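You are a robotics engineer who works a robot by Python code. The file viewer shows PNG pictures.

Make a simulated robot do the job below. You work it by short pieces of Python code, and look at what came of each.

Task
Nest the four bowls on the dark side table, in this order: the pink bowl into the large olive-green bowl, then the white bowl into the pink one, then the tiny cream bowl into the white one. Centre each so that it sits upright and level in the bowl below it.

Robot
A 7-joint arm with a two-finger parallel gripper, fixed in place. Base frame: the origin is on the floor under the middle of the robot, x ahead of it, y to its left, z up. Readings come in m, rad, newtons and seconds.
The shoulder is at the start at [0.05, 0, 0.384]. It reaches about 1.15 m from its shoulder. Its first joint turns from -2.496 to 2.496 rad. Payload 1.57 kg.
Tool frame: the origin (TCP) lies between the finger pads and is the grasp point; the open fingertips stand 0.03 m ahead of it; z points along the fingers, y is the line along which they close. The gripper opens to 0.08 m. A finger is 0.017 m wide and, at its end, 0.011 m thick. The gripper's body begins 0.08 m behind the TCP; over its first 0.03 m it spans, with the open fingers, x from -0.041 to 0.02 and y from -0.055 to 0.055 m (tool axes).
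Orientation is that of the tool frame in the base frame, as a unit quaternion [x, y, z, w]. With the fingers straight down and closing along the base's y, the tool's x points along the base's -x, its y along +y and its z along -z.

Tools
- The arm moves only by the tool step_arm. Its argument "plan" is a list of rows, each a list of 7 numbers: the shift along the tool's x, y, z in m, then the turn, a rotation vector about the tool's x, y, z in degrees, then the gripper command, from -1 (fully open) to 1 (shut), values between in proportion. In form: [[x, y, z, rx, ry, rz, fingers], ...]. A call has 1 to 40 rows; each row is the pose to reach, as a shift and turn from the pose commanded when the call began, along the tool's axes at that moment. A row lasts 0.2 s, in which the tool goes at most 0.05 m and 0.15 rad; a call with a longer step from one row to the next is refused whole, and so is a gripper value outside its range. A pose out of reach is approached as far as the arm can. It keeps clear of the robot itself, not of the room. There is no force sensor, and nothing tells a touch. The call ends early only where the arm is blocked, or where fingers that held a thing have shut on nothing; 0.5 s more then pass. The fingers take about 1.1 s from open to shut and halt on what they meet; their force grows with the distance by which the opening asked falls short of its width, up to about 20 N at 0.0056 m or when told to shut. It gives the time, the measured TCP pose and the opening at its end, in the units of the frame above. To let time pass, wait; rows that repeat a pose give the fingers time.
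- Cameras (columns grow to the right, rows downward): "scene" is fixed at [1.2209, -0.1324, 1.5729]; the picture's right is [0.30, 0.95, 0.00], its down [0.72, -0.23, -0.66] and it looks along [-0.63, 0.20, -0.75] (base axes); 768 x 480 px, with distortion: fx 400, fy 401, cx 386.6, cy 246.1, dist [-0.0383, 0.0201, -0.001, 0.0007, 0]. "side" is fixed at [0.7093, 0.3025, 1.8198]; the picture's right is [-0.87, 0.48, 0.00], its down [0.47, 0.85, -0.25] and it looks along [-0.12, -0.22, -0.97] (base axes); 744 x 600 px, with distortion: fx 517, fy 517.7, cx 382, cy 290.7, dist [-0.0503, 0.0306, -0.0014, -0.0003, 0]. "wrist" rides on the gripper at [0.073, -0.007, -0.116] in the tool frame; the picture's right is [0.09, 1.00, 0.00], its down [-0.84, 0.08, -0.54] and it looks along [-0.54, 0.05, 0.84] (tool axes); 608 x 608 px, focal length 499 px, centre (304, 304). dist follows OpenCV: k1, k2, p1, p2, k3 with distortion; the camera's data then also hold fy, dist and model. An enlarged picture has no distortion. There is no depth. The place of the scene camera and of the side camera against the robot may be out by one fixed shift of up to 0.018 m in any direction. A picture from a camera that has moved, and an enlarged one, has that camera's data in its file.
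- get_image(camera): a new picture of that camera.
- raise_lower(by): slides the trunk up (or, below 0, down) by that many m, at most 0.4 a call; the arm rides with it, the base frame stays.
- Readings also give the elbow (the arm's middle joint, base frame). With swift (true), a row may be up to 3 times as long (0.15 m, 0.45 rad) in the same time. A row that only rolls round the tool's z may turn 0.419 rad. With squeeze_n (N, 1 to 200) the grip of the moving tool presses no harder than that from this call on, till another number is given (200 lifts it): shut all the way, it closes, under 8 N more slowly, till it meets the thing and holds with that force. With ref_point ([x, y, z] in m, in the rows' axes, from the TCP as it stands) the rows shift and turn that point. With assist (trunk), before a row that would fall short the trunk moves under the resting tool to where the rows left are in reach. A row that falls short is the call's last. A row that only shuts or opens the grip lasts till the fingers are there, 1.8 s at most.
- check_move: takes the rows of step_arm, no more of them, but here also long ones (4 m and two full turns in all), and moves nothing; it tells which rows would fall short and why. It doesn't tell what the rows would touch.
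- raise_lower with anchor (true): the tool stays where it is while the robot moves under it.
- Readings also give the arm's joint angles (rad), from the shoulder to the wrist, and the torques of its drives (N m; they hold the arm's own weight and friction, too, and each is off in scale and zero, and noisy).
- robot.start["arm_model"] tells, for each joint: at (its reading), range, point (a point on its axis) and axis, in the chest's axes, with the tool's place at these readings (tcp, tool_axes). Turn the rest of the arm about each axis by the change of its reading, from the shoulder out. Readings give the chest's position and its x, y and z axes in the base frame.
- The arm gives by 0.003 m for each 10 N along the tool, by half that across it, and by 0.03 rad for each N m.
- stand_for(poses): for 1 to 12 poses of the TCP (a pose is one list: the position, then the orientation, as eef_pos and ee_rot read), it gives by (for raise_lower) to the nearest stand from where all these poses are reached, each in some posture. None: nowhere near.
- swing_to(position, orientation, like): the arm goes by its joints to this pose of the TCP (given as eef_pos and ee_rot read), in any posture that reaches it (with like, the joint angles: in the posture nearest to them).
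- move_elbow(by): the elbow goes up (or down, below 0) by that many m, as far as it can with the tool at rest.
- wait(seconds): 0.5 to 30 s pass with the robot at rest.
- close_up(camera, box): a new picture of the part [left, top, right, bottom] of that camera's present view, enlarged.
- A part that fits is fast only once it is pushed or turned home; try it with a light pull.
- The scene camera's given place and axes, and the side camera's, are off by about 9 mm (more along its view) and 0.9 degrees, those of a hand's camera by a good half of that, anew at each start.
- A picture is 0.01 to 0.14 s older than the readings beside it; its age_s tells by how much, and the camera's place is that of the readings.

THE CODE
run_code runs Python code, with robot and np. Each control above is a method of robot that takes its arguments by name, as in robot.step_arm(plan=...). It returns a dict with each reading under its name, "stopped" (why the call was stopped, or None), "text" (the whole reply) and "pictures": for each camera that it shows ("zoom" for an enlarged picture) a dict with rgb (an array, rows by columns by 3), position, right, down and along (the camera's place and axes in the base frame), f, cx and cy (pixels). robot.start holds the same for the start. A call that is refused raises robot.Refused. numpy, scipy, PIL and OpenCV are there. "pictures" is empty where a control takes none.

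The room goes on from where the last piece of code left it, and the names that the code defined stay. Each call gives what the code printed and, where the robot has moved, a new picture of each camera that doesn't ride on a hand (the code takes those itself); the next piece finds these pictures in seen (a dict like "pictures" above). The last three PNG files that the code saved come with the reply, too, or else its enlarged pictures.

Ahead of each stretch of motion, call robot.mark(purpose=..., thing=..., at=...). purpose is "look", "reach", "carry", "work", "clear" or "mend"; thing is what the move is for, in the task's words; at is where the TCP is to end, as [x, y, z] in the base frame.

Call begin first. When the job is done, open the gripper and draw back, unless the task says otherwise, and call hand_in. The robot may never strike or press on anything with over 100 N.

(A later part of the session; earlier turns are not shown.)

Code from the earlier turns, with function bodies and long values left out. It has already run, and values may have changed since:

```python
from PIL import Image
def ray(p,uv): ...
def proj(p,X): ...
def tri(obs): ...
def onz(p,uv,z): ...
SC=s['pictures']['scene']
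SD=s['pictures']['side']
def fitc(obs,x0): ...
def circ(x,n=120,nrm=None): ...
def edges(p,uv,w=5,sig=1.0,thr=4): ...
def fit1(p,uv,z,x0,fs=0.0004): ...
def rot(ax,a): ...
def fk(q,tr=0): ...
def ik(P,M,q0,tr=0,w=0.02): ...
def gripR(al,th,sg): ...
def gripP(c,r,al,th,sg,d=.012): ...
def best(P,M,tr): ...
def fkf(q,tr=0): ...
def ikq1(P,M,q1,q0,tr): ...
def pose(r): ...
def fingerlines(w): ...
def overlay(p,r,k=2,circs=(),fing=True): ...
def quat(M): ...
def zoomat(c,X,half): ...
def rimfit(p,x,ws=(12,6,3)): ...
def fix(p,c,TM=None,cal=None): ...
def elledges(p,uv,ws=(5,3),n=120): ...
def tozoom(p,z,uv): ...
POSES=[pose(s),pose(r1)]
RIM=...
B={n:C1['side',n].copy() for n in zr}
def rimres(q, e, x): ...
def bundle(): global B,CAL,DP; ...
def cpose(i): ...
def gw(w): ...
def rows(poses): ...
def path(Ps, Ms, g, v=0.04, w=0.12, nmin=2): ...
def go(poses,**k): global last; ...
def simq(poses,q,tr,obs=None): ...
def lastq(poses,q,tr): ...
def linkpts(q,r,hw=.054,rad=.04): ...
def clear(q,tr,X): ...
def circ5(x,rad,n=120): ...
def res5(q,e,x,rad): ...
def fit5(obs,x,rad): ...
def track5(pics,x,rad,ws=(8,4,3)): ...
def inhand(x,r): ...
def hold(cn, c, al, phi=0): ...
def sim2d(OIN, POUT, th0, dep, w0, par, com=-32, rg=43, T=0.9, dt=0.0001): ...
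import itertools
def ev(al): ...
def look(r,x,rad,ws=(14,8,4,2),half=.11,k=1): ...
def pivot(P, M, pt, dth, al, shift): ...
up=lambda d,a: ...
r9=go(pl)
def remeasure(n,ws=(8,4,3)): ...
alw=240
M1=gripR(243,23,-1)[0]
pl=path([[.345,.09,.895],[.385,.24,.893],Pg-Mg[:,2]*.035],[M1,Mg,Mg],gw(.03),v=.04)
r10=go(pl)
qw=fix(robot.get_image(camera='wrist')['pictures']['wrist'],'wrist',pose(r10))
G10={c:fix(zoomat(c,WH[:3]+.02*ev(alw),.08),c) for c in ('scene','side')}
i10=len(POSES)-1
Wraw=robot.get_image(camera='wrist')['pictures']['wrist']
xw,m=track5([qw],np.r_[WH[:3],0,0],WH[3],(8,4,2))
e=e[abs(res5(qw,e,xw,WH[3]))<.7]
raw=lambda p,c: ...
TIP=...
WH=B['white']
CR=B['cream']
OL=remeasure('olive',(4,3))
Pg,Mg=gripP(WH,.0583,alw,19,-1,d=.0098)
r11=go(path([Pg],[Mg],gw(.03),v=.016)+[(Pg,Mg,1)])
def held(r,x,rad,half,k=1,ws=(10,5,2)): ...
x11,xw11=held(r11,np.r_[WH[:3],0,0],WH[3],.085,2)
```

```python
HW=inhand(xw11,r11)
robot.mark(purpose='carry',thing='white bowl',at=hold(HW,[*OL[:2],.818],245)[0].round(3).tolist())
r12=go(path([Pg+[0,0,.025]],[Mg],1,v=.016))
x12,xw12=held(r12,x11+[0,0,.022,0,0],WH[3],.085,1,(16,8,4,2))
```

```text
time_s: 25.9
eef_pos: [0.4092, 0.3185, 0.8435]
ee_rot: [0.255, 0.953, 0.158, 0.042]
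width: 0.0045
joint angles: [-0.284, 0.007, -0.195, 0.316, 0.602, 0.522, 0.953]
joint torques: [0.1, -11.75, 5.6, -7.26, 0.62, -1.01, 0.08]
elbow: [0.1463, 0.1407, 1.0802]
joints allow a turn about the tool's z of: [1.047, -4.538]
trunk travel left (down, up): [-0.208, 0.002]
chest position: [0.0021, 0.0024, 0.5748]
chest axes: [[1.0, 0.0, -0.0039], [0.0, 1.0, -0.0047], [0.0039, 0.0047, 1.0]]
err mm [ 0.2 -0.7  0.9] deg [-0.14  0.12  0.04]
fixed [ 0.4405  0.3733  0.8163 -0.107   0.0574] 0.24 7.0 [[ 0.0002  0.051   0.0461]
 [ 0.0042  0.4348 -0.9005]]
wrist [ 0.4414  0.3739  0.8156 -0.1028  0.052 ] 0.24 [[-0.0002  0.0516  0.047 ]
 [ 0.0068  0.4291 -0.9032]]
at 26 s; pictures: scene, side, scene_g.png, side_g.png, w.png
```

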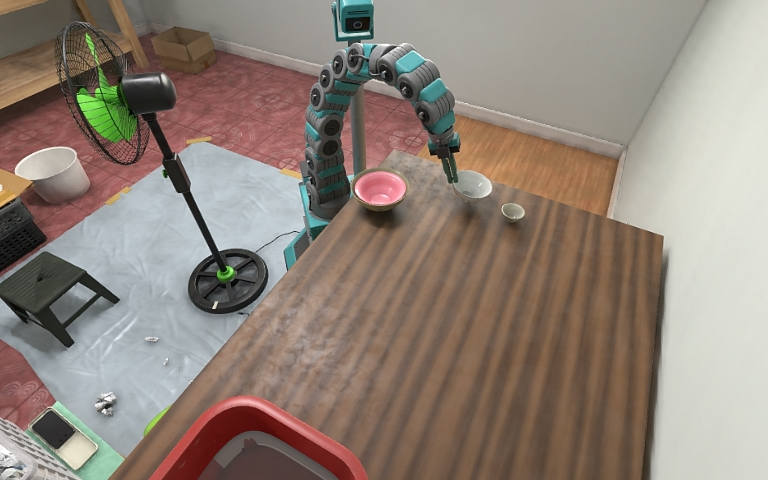

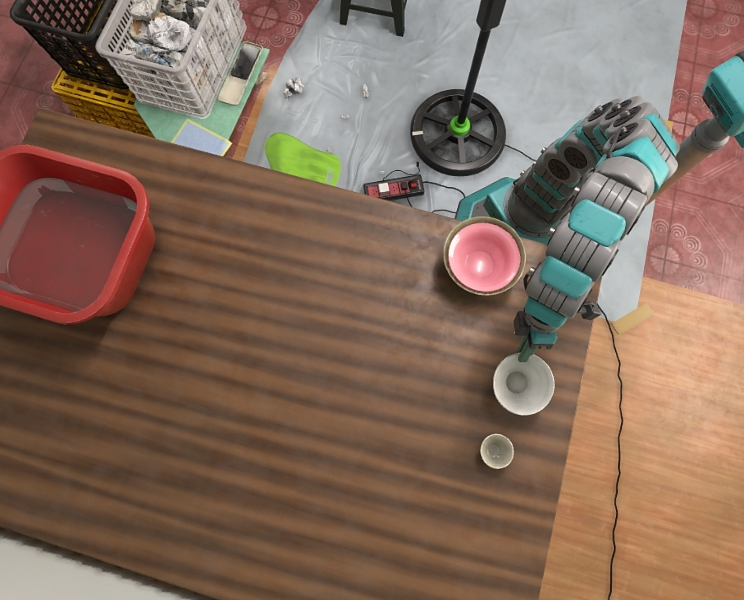

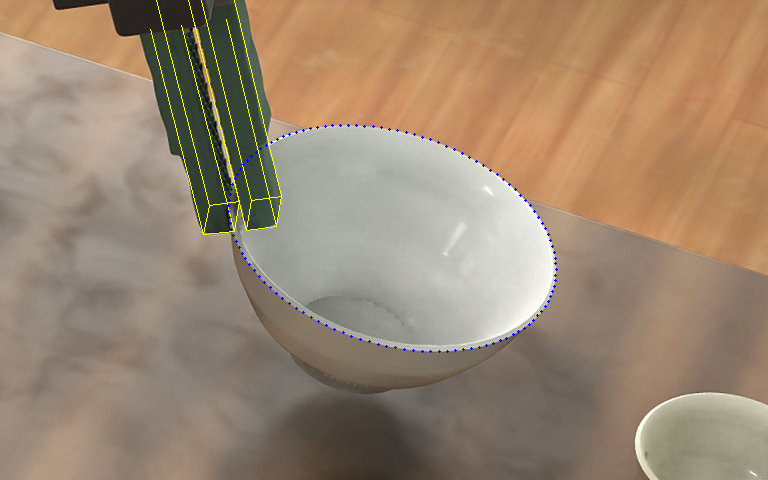

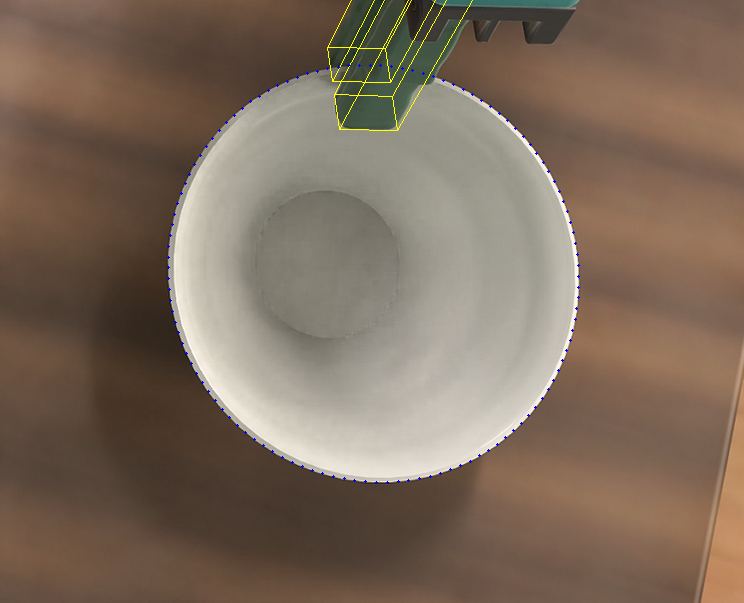

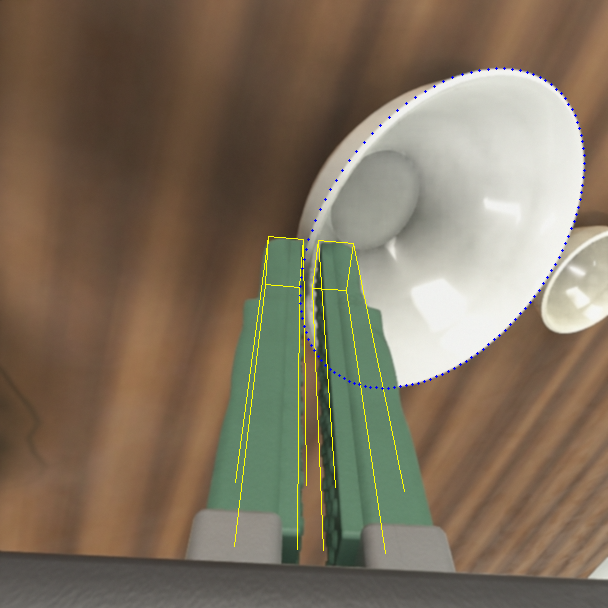

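```python
xp,Gp=look(r12,np.r_[OL[:2],.807,0,0],.0746,(6,4,2))
HW=inhand(xw12,r12)
way=[hold(HW,[.438,.36,.86],240,3),hold(HW,[.418,.29,.893],241),hold(HW,[.385,.17,.897],243),hold(HW,[*xp[:2],.882],245)]
pl=path([w[0] for w in way],[w[1] for w in way],1,v=.03,w=.08);print(len(pl),lastq(pl,r12['joint angles'],.104))
r13=go(pl)
x13,xw13=held(r13,np.r_[xp[:2],.883,0,0],WH[3],.11,2,(8,4,2))
PIN=np.array([(75,-1),(74.2,.8),(64,-5.5),(59.5,-9.5),(55.5,-16),(51,-29),(46.5,-36),(38,-44.5),(29.6,-51.4)])
WOUT=np.array([(59.8,-.3),(55.6,-12),(51.8,-20),(47,-28),(41,-36),(33.4,-44),(25,-51),(23.5,-54.5)])
par=np.array(list(itertools.product((0,2,4),(-2,0,2,4),(11,),(.2,.4,.8),(.5,))),float)
h,a,rim,vm=sim2d(PIN,WOUT,25.5,9,4.5,par,com=-31,rg=36)
for i in range(0,len(par),3): print(par[i,:3],'h',h[i].round(1),'tilt',a[i:i+3].round(1),'x',rim[i:i+3].real.round(1),'z',rim[i].imag.round(1),'v',vm[i+1].round())
```

```text
[ 0.3693  0.1155  0.8074  0.0052 -0.0146] res 0.4 off mm [-0.1  0.9 -6.4] tilt 0.9 high side az 20.0
13 (array([ 0.01, -0.1 ,  0.12,  0.36,  0.16,  0.6 ,  0.52]), np.float64(0.0), array([0.165, 0.145]))
time_s: 28.8
eef_pos: [0.341, 0.0554, 0.9014]
ee_rot: [0.212, 0.952, 0.215, 0.043]
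width: 0.0045
joint angles: [0.024, -0.098, 0.124, 0.368, 0.166, 0.59, 0.511]
joint torques: [0.45, -5.96, -0.54, -6.98, 1.16, -0.96, 0.11]
elbow: [0.0544, -0.0634, 1.1006]
joints allow a turn about the tool's z of: [1.047, -4.538]
trunk travel left (down, up): [-0.208, 0.002]
chest position: [0.0016, 0.002, 0.5753]
chest axes: [[1.0, 0.0, -0.0033], [0.0, 1.0, -0.0037], [0.0033, 0.0037, 1.0]]
err mm [-0.2  0.5 -0.9] deg [-0.01  0.16 -0.22]
fixed [ 0.368   0.1158  0.8822 -0.0082  0.0102] 0.25 0.8 [[ 0.0009  0.0516  0.0457]
 [ 0.0035  0.4385 -0.8987]]
wrist [ 0.3694  0.1161  0.8806 -0.0026  0.0038] 0.21 [[-0.0003  0.0516  0.0475]
 [ 0.0069  0.4315 -0.9021]]
[ 0. -2. 11.] h 14.6 tilt [ 0. -0.  0.] x [-2.1 -2.1 -2.1] z 3.1 v 456.0
[ 0.  0. 11.] h 12.5 tilt [-0.  0.  0.] x [-2.1 -1.8 -1.4] z 3.1 v 403.0
[ 0.  2. 11.] h 10.4 tilt [ 0.  0. -0.] x [-0.7 -0.1  0.3] z 3.1 v 341.0
[ 0.  4. 11.] h 8.2 tilt [0. 0. 0.] x [1.4 2.3 2.5] z 3.1 v 258.0
[ 2. -2. 11.] h 13.3 tilt [ 0. -0. -0.] x [-3.3 -3.4 -3.4] z 3.1 v 408.0
[ 2.  0. 11.] h 11.3 tilt [-0. -0.  0.] x [-3.3 -3.4 -3.3] z 3.1 v 377.0
[ 2.  2. 11.] h 9.1 tilt [ 0. -0.  0.] x [-2.4 -1.8 -1.6] z 3.1 v 308.0
[ 2.  4. 11.] h 6.9 tilt [ 0.  0. -0.] x [-0.1  0.5  0.6] z 3.1 v 220.0
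[ 4. -2. 11.] h 12.1 tilt [ 0.   0.  -1.8] x [-2.1 -2.7 -4. ] z 3.1 v 329.0
[ 4.  0. 11.] h 10.0 tilt [-0.  -0.  -0.7] x [-2.7 -2.7 -3.5] z 3.1 v 276.0
[ 4.  2. 11.] h 7.9 tilt [-0. -0. -0.] x [-1.6 -2.1 -2.5] z 3.1 v 205.0
[ 4.  4. 11.] h 5.7 tilt [-0.  0. -0.] x [-0.7 -1.2 -1.7] z 3.1 v 138.0
at 29 s; pictures: scene, side, scene_g.png, side_g.png, w.png
```

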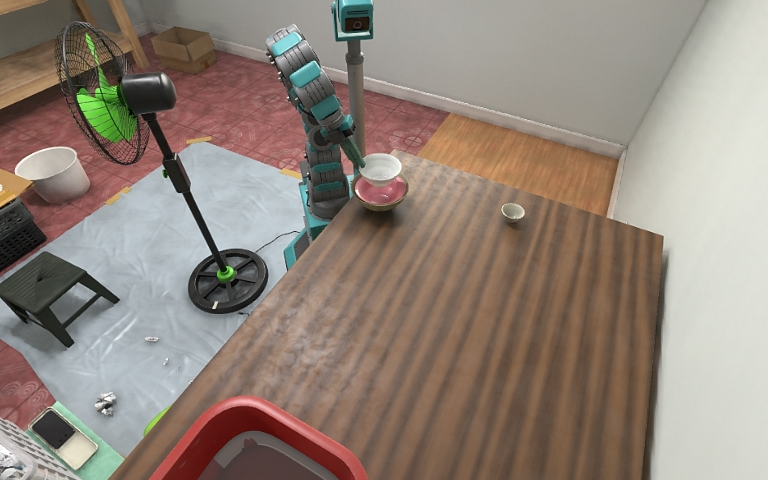

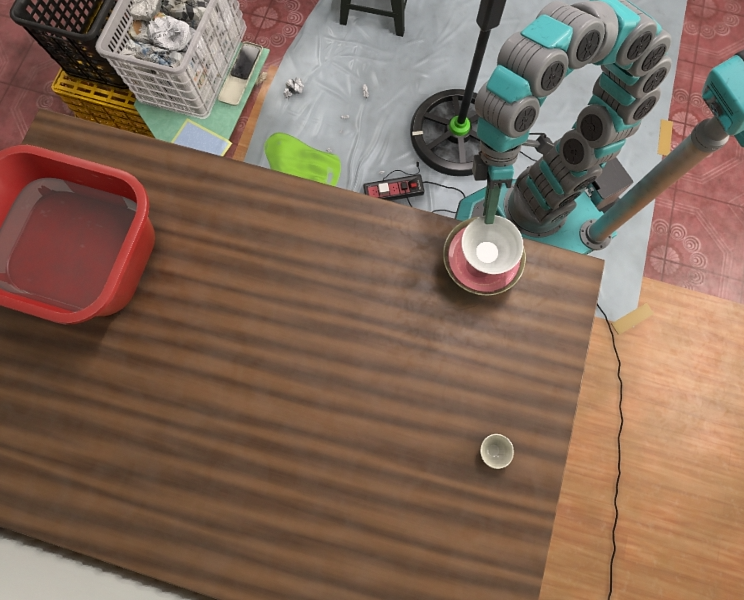

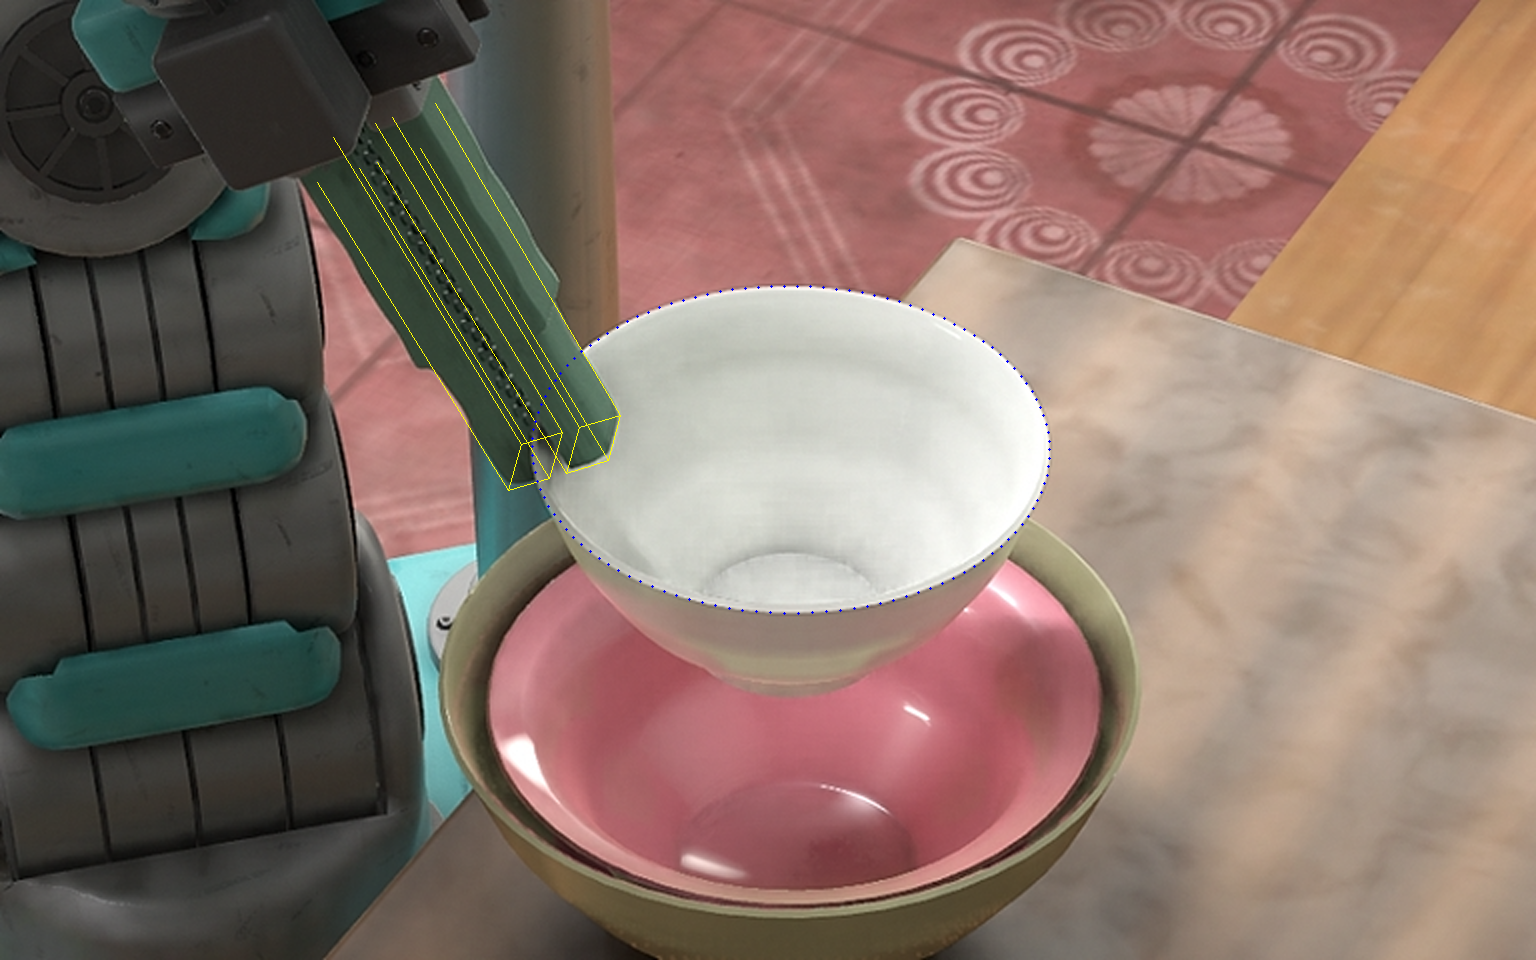

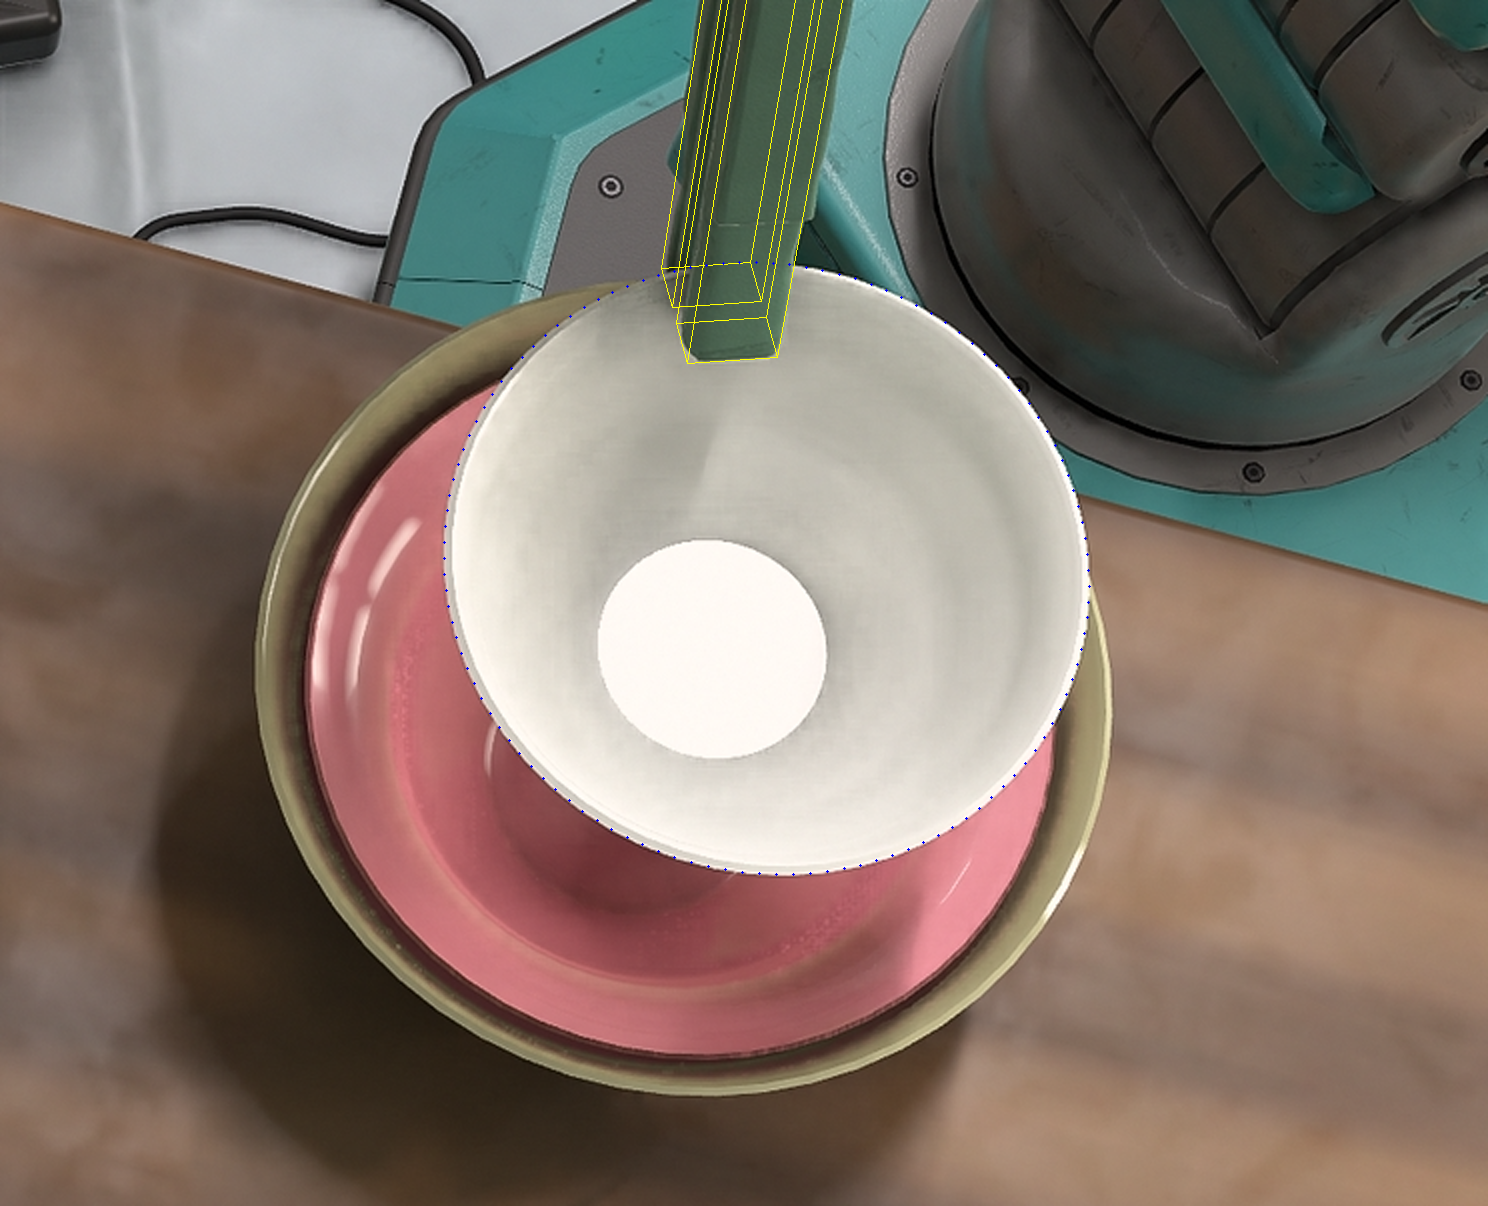

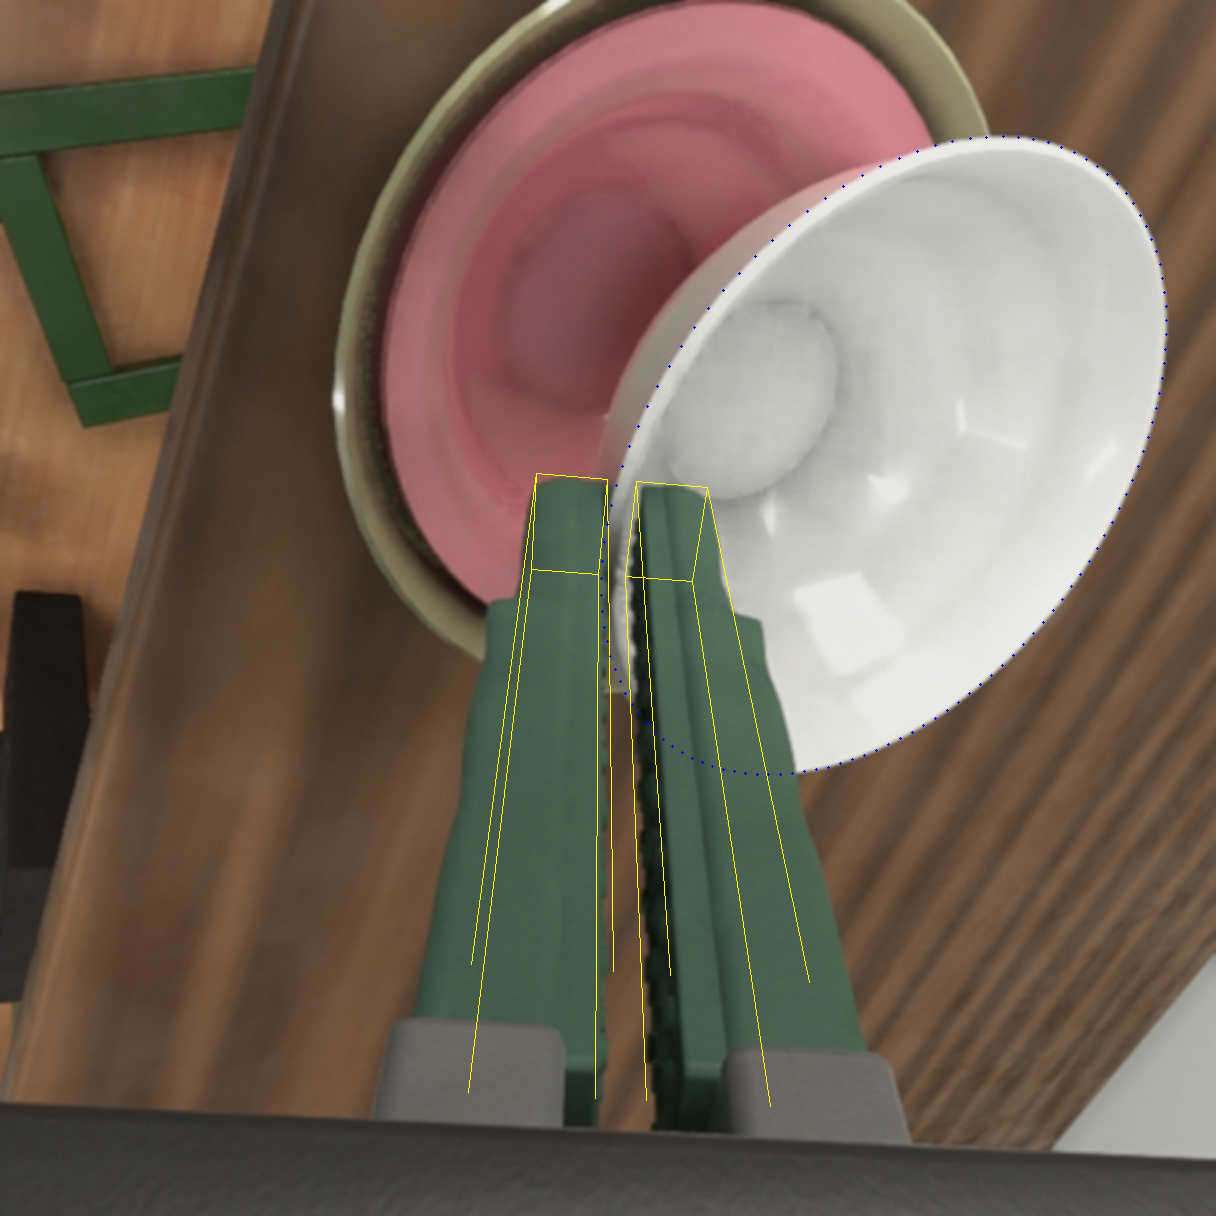

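```python
tgt=xp[:3]-.0025*ev(245)+[0,0,.0072]
Pr,Mr=hold(HW,tgt+[.0007,-.0002,-.0003],245,3.5)
robot.mark(purpose='carry',thing='white bowl',at=Pr.round(3).tolist())
r14=go(path([Pr],[Mr],1,v=.015))
x14,xw14=held(r14,np.r_[tgt,np.radians(4)*np.cross(ev(245),[0,0,1])[:2]],WH[3],.1,2,(5,3,2))
print((x14[:3]-tgt)*1000,(x14[:3]-xp[:3])@ev(245),(x14[:3]-xp[:3])@ev(335))
T,M=pose(r14)
for w in (.0045,.011):
    Q=T+M@[0,-w/2-.011,.03]-xp[:3];print(Q@ev(245),Q[2],np.interp(Q@ev(245)*1000,PIN[::-1,0],PIN[::-1,1]))
```

```text
time_s: 30.5
eef_pos: [0.3426, 0.0583, 0.8391]
ee_rot: [0.213, 0.958, 0.186, 0.038]
width: 0.0045
joint angles: [0.03, -0.108, 0.112, 0.431, 0.134, 0.527, 0.475]
joint torques: [0.15, -6.8, -0.2, -7.29, 1.08, -0.65, 0.11]
elbow: [0.0606, -0.0534, 1.0886]
joints allow a turn about the tool's z of: [0.873, -4.538]
trunk travel left (down, up): [-0.208, 0.002]
chest position: [0.0017, 0.0021, 0.5753]
chest axes: [[1.0, 0.0, -0.0034], [0.0, 1.0, -0.0038], [0.0034, 0.0038, 1.0]]
err mm [-0.9  0.1  0.4] deg [-0.03 -0.02 -0.2 ]
fixed [ 0.3703  0.1169  0.8154 -0.0674  0.0346] 0.25 4.3 [[-0.0004  0.0513  0.0461]
 [ 0.0035  0.442  -0.897 ]]
wrist [ 0.3703  0.1176  0.8142 -0.06    0.0279] 0.24 [[-0.0002  0.0515  0.0475]
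 [ 0.0065  0.4334 -0.9012]]
[-0.08122911 -0.86881365  0.82201631] -0.0016782585158327023 0.00029355794007794817
0.06426692430179613 -0.001094972672751382 -5.3351349900670915
0.06728253295092311 -0.002306807860451676 -3.472553177371019
at 31 s; pictures: scene, side, scene_g.png, side_g.png, w.png
```

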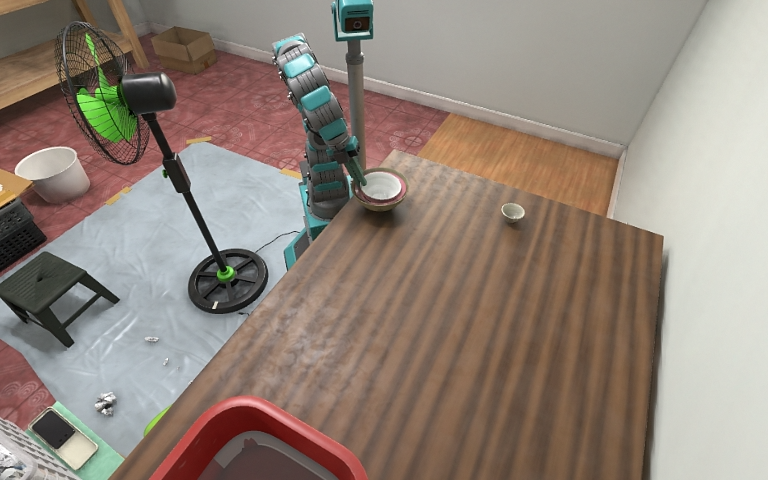

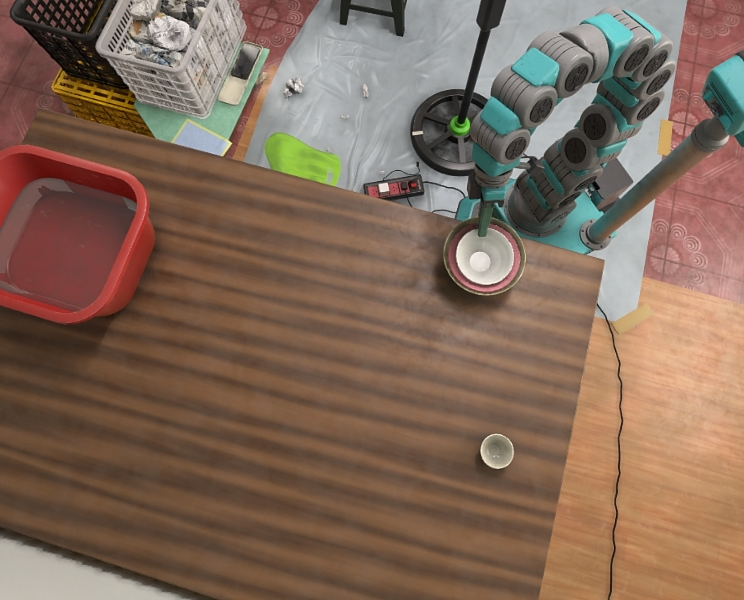

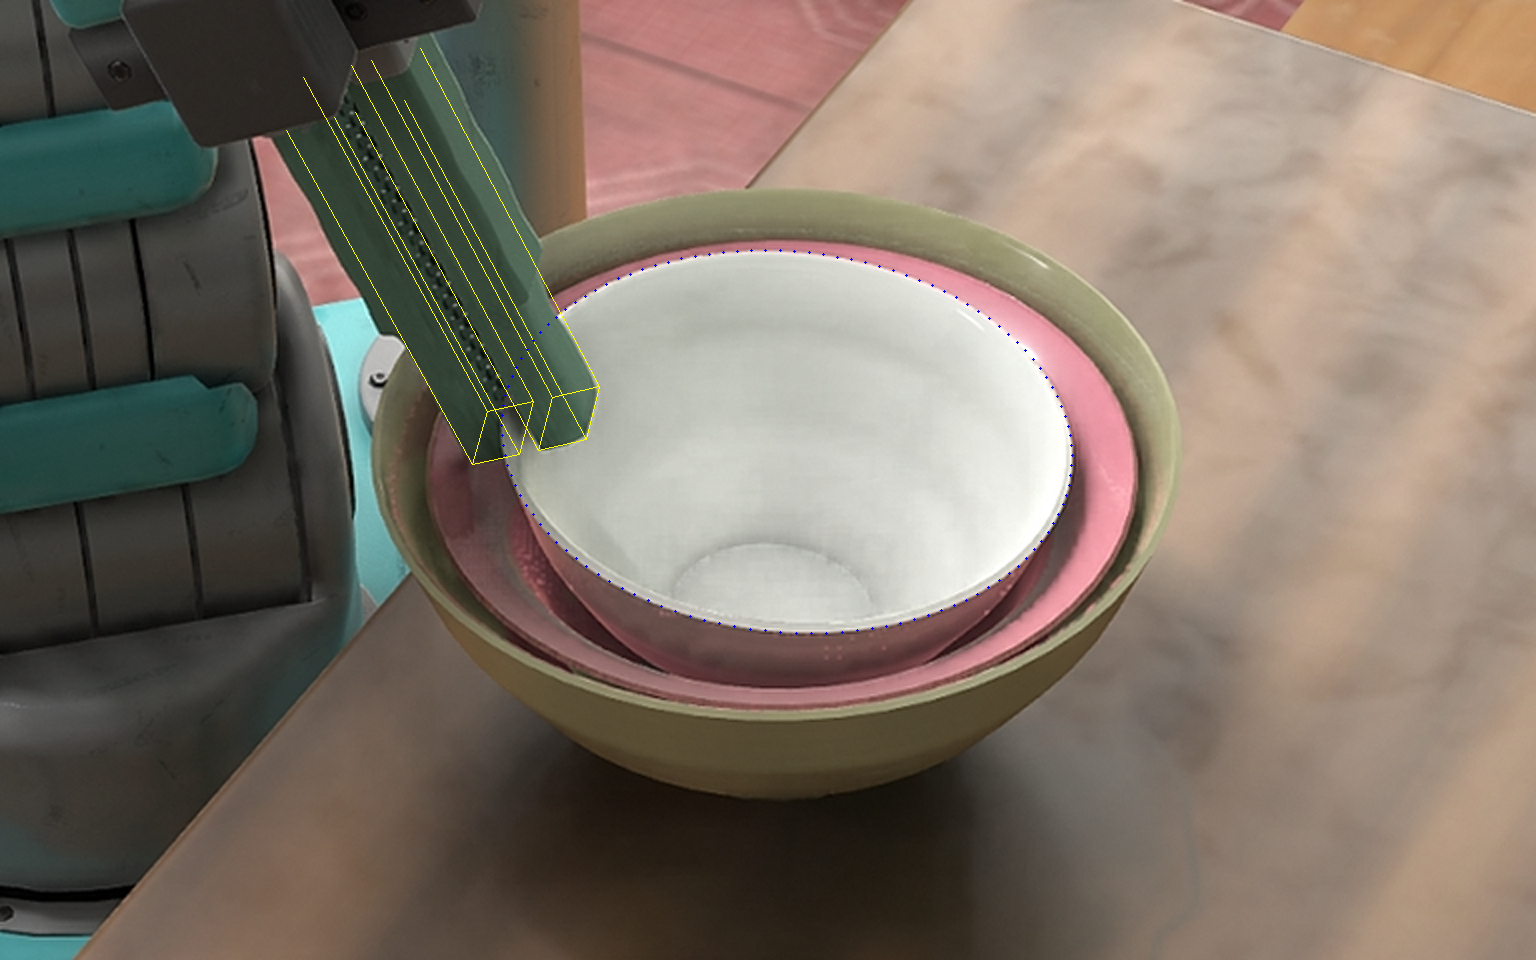

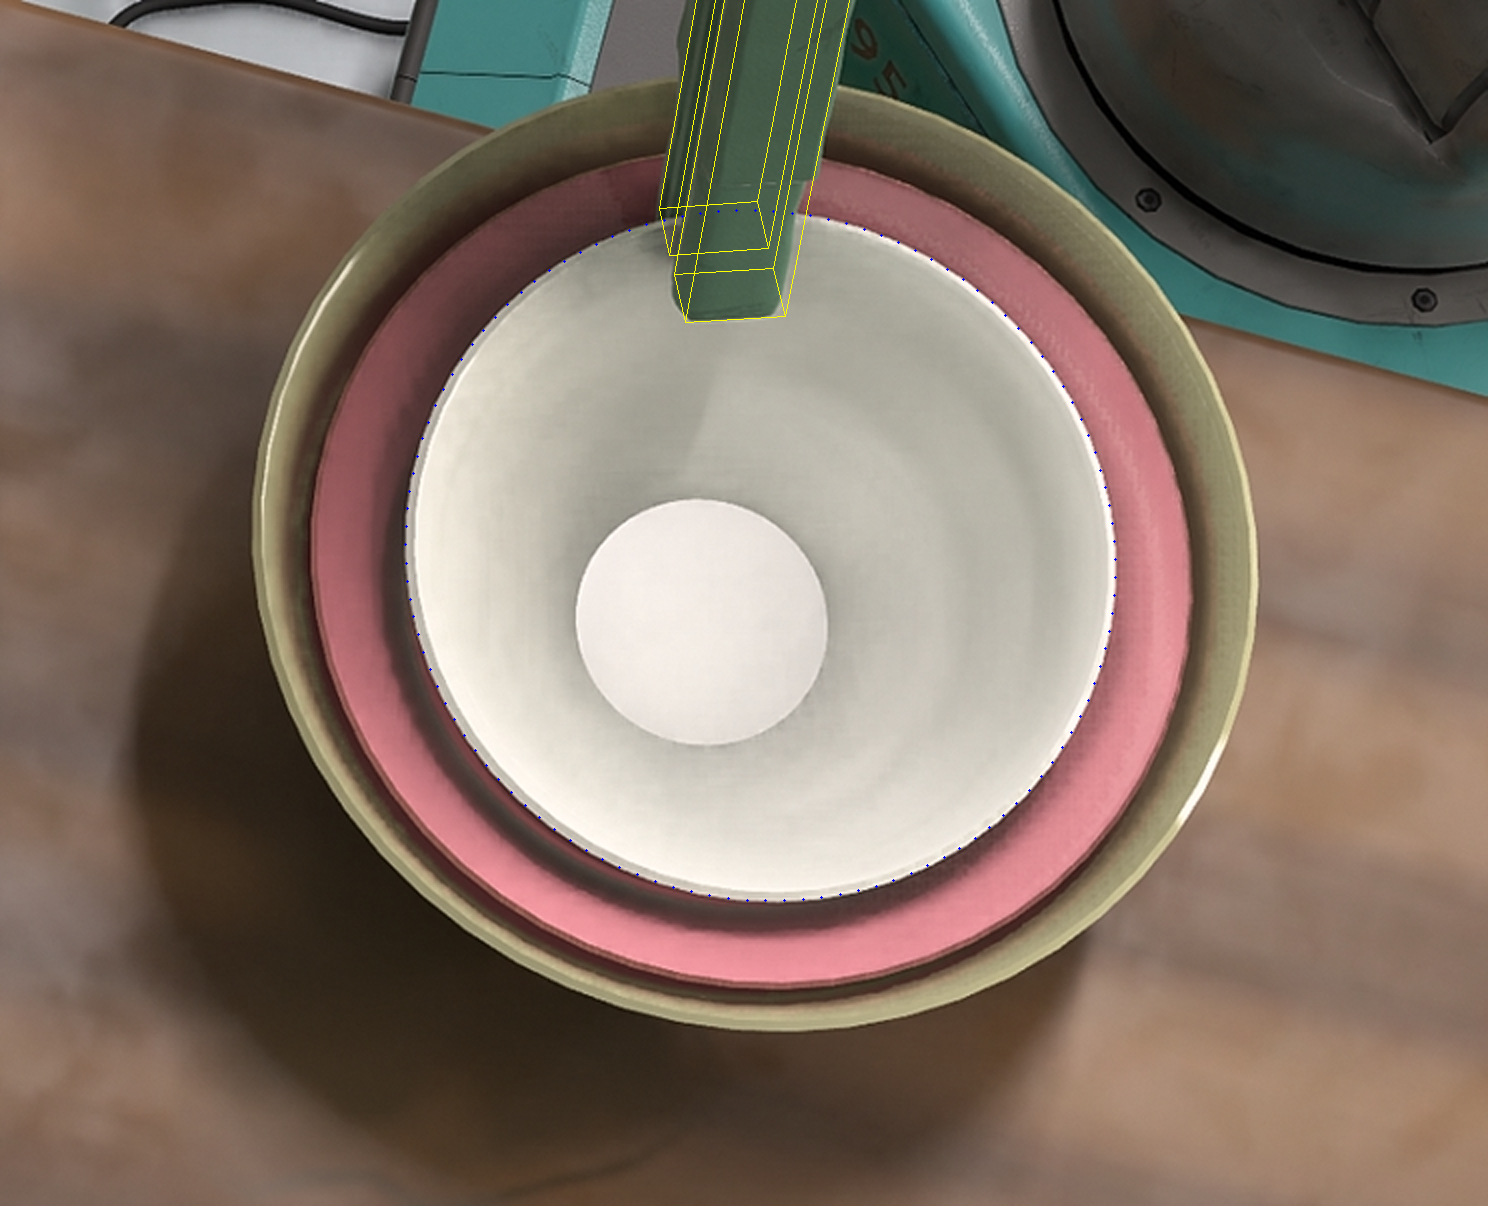

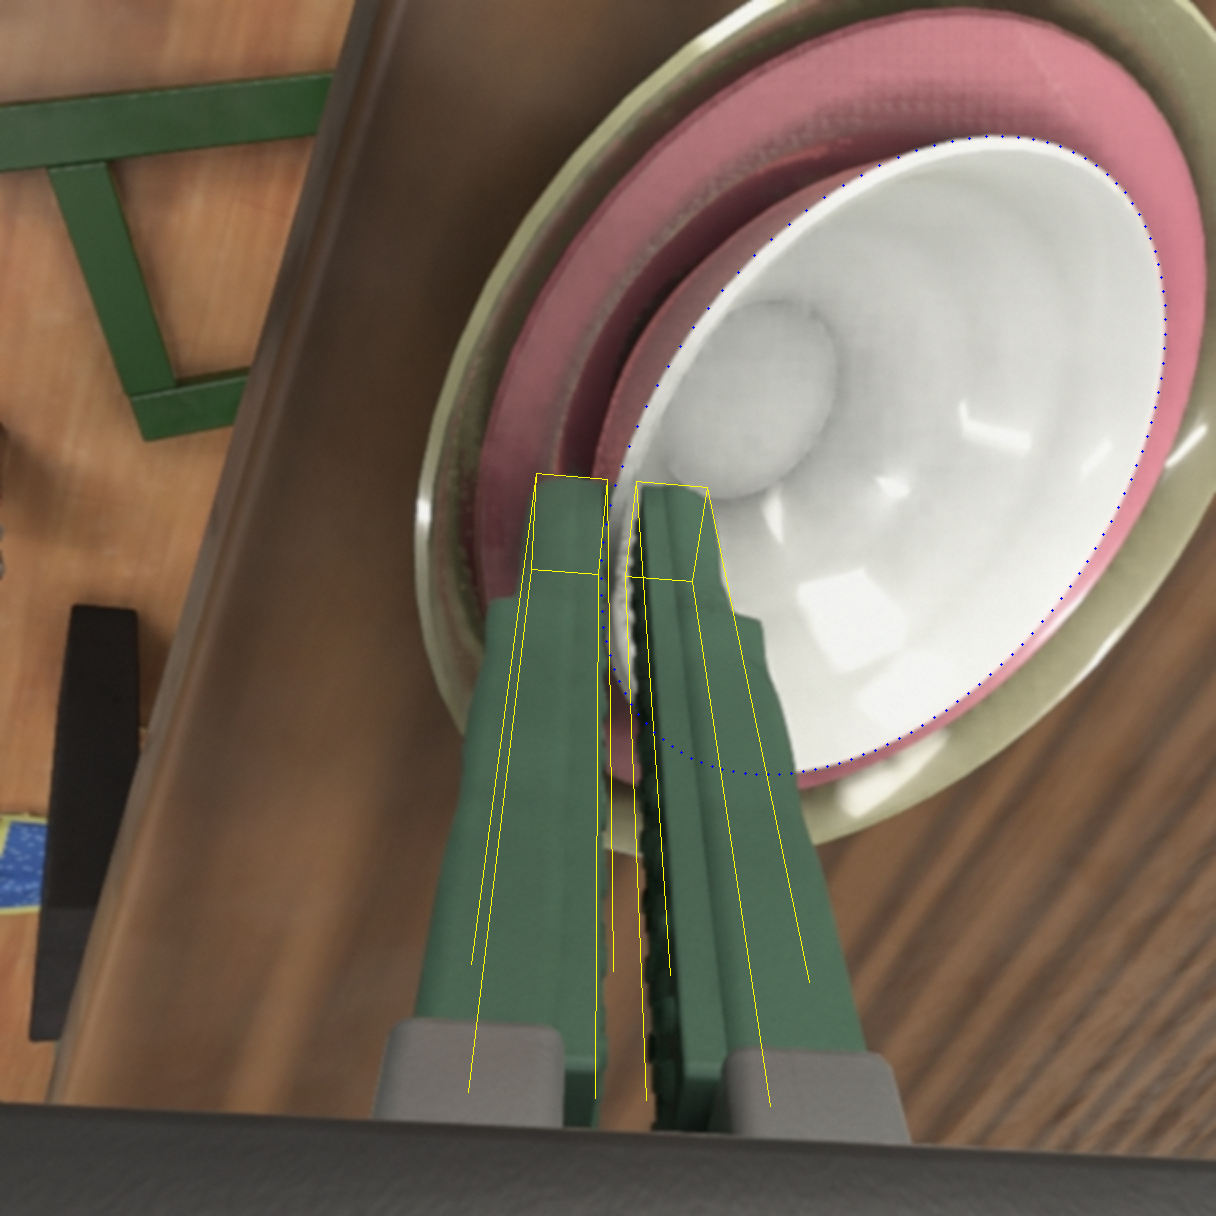

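```python
Pb_=Pr-Mr[:,2]*.012+[0,0,.016]
robot.mark(purpose='clear',thing='white bowl',at=Pb_.round(3).tolist())
r15=go([(Pr,Mr,gw(.0105))]+path([Pr-Mr[:,2]*.01,Pb_],[Mr,Mr],gw(.0105),v=.014))
xp2,_=look(r15,xp,.0746,(4,3,2))
x15,G15=look(r15,np.r_[xp[:2],.811,0,0],WH[3],(8,4,2),k=2)
```

```text
time_s: 32.3
eef_pos: [0.3419, 0.0547, 0.8656]
ee_rot: [0.214, 0.958, 0.185, 0.038]
width: 0.0105
joint angles: [0.026, -0.103, 0.105, 0.4, 0.145, 0.562, 0.487]
joint torques: [0.13, -5.54, -0.61, -4.37, 0.8, -0.22, 0.14]
elbow: [0.0625, -0.0528, 1.0973]
joints allow a turn about the tool's z of: [0.873, -4.538]
trunk travel left (down, up): [-0.208, 0.002]
chest position: [0.0016, 0.0021, 0.5753]
chest axes: [[1.0, 0.0, -0.0033], [0.0, 1.0, -0.0038], [0.0033, 0.0038, 1.0]]
err mm [ 0.2  0.6 -0.2] deg [-0.14  0.02 -0.32]
[ 0.3678  0.1145  0.8069 -0.0027 -0.0136] res 0.45 off mm [-1.5 -0.2 -6.9] tilt 0.8 high side az 349.0
[ 0.3684  0.1134  0.8081 -0.0029  0.0016] res 0.23 off mm [-1.  -1.3 -5.7] tilt 0.2 high side az 240.0
at 32 s; pictures: scene, side, scene_g.png, side_g.png, w.png
```

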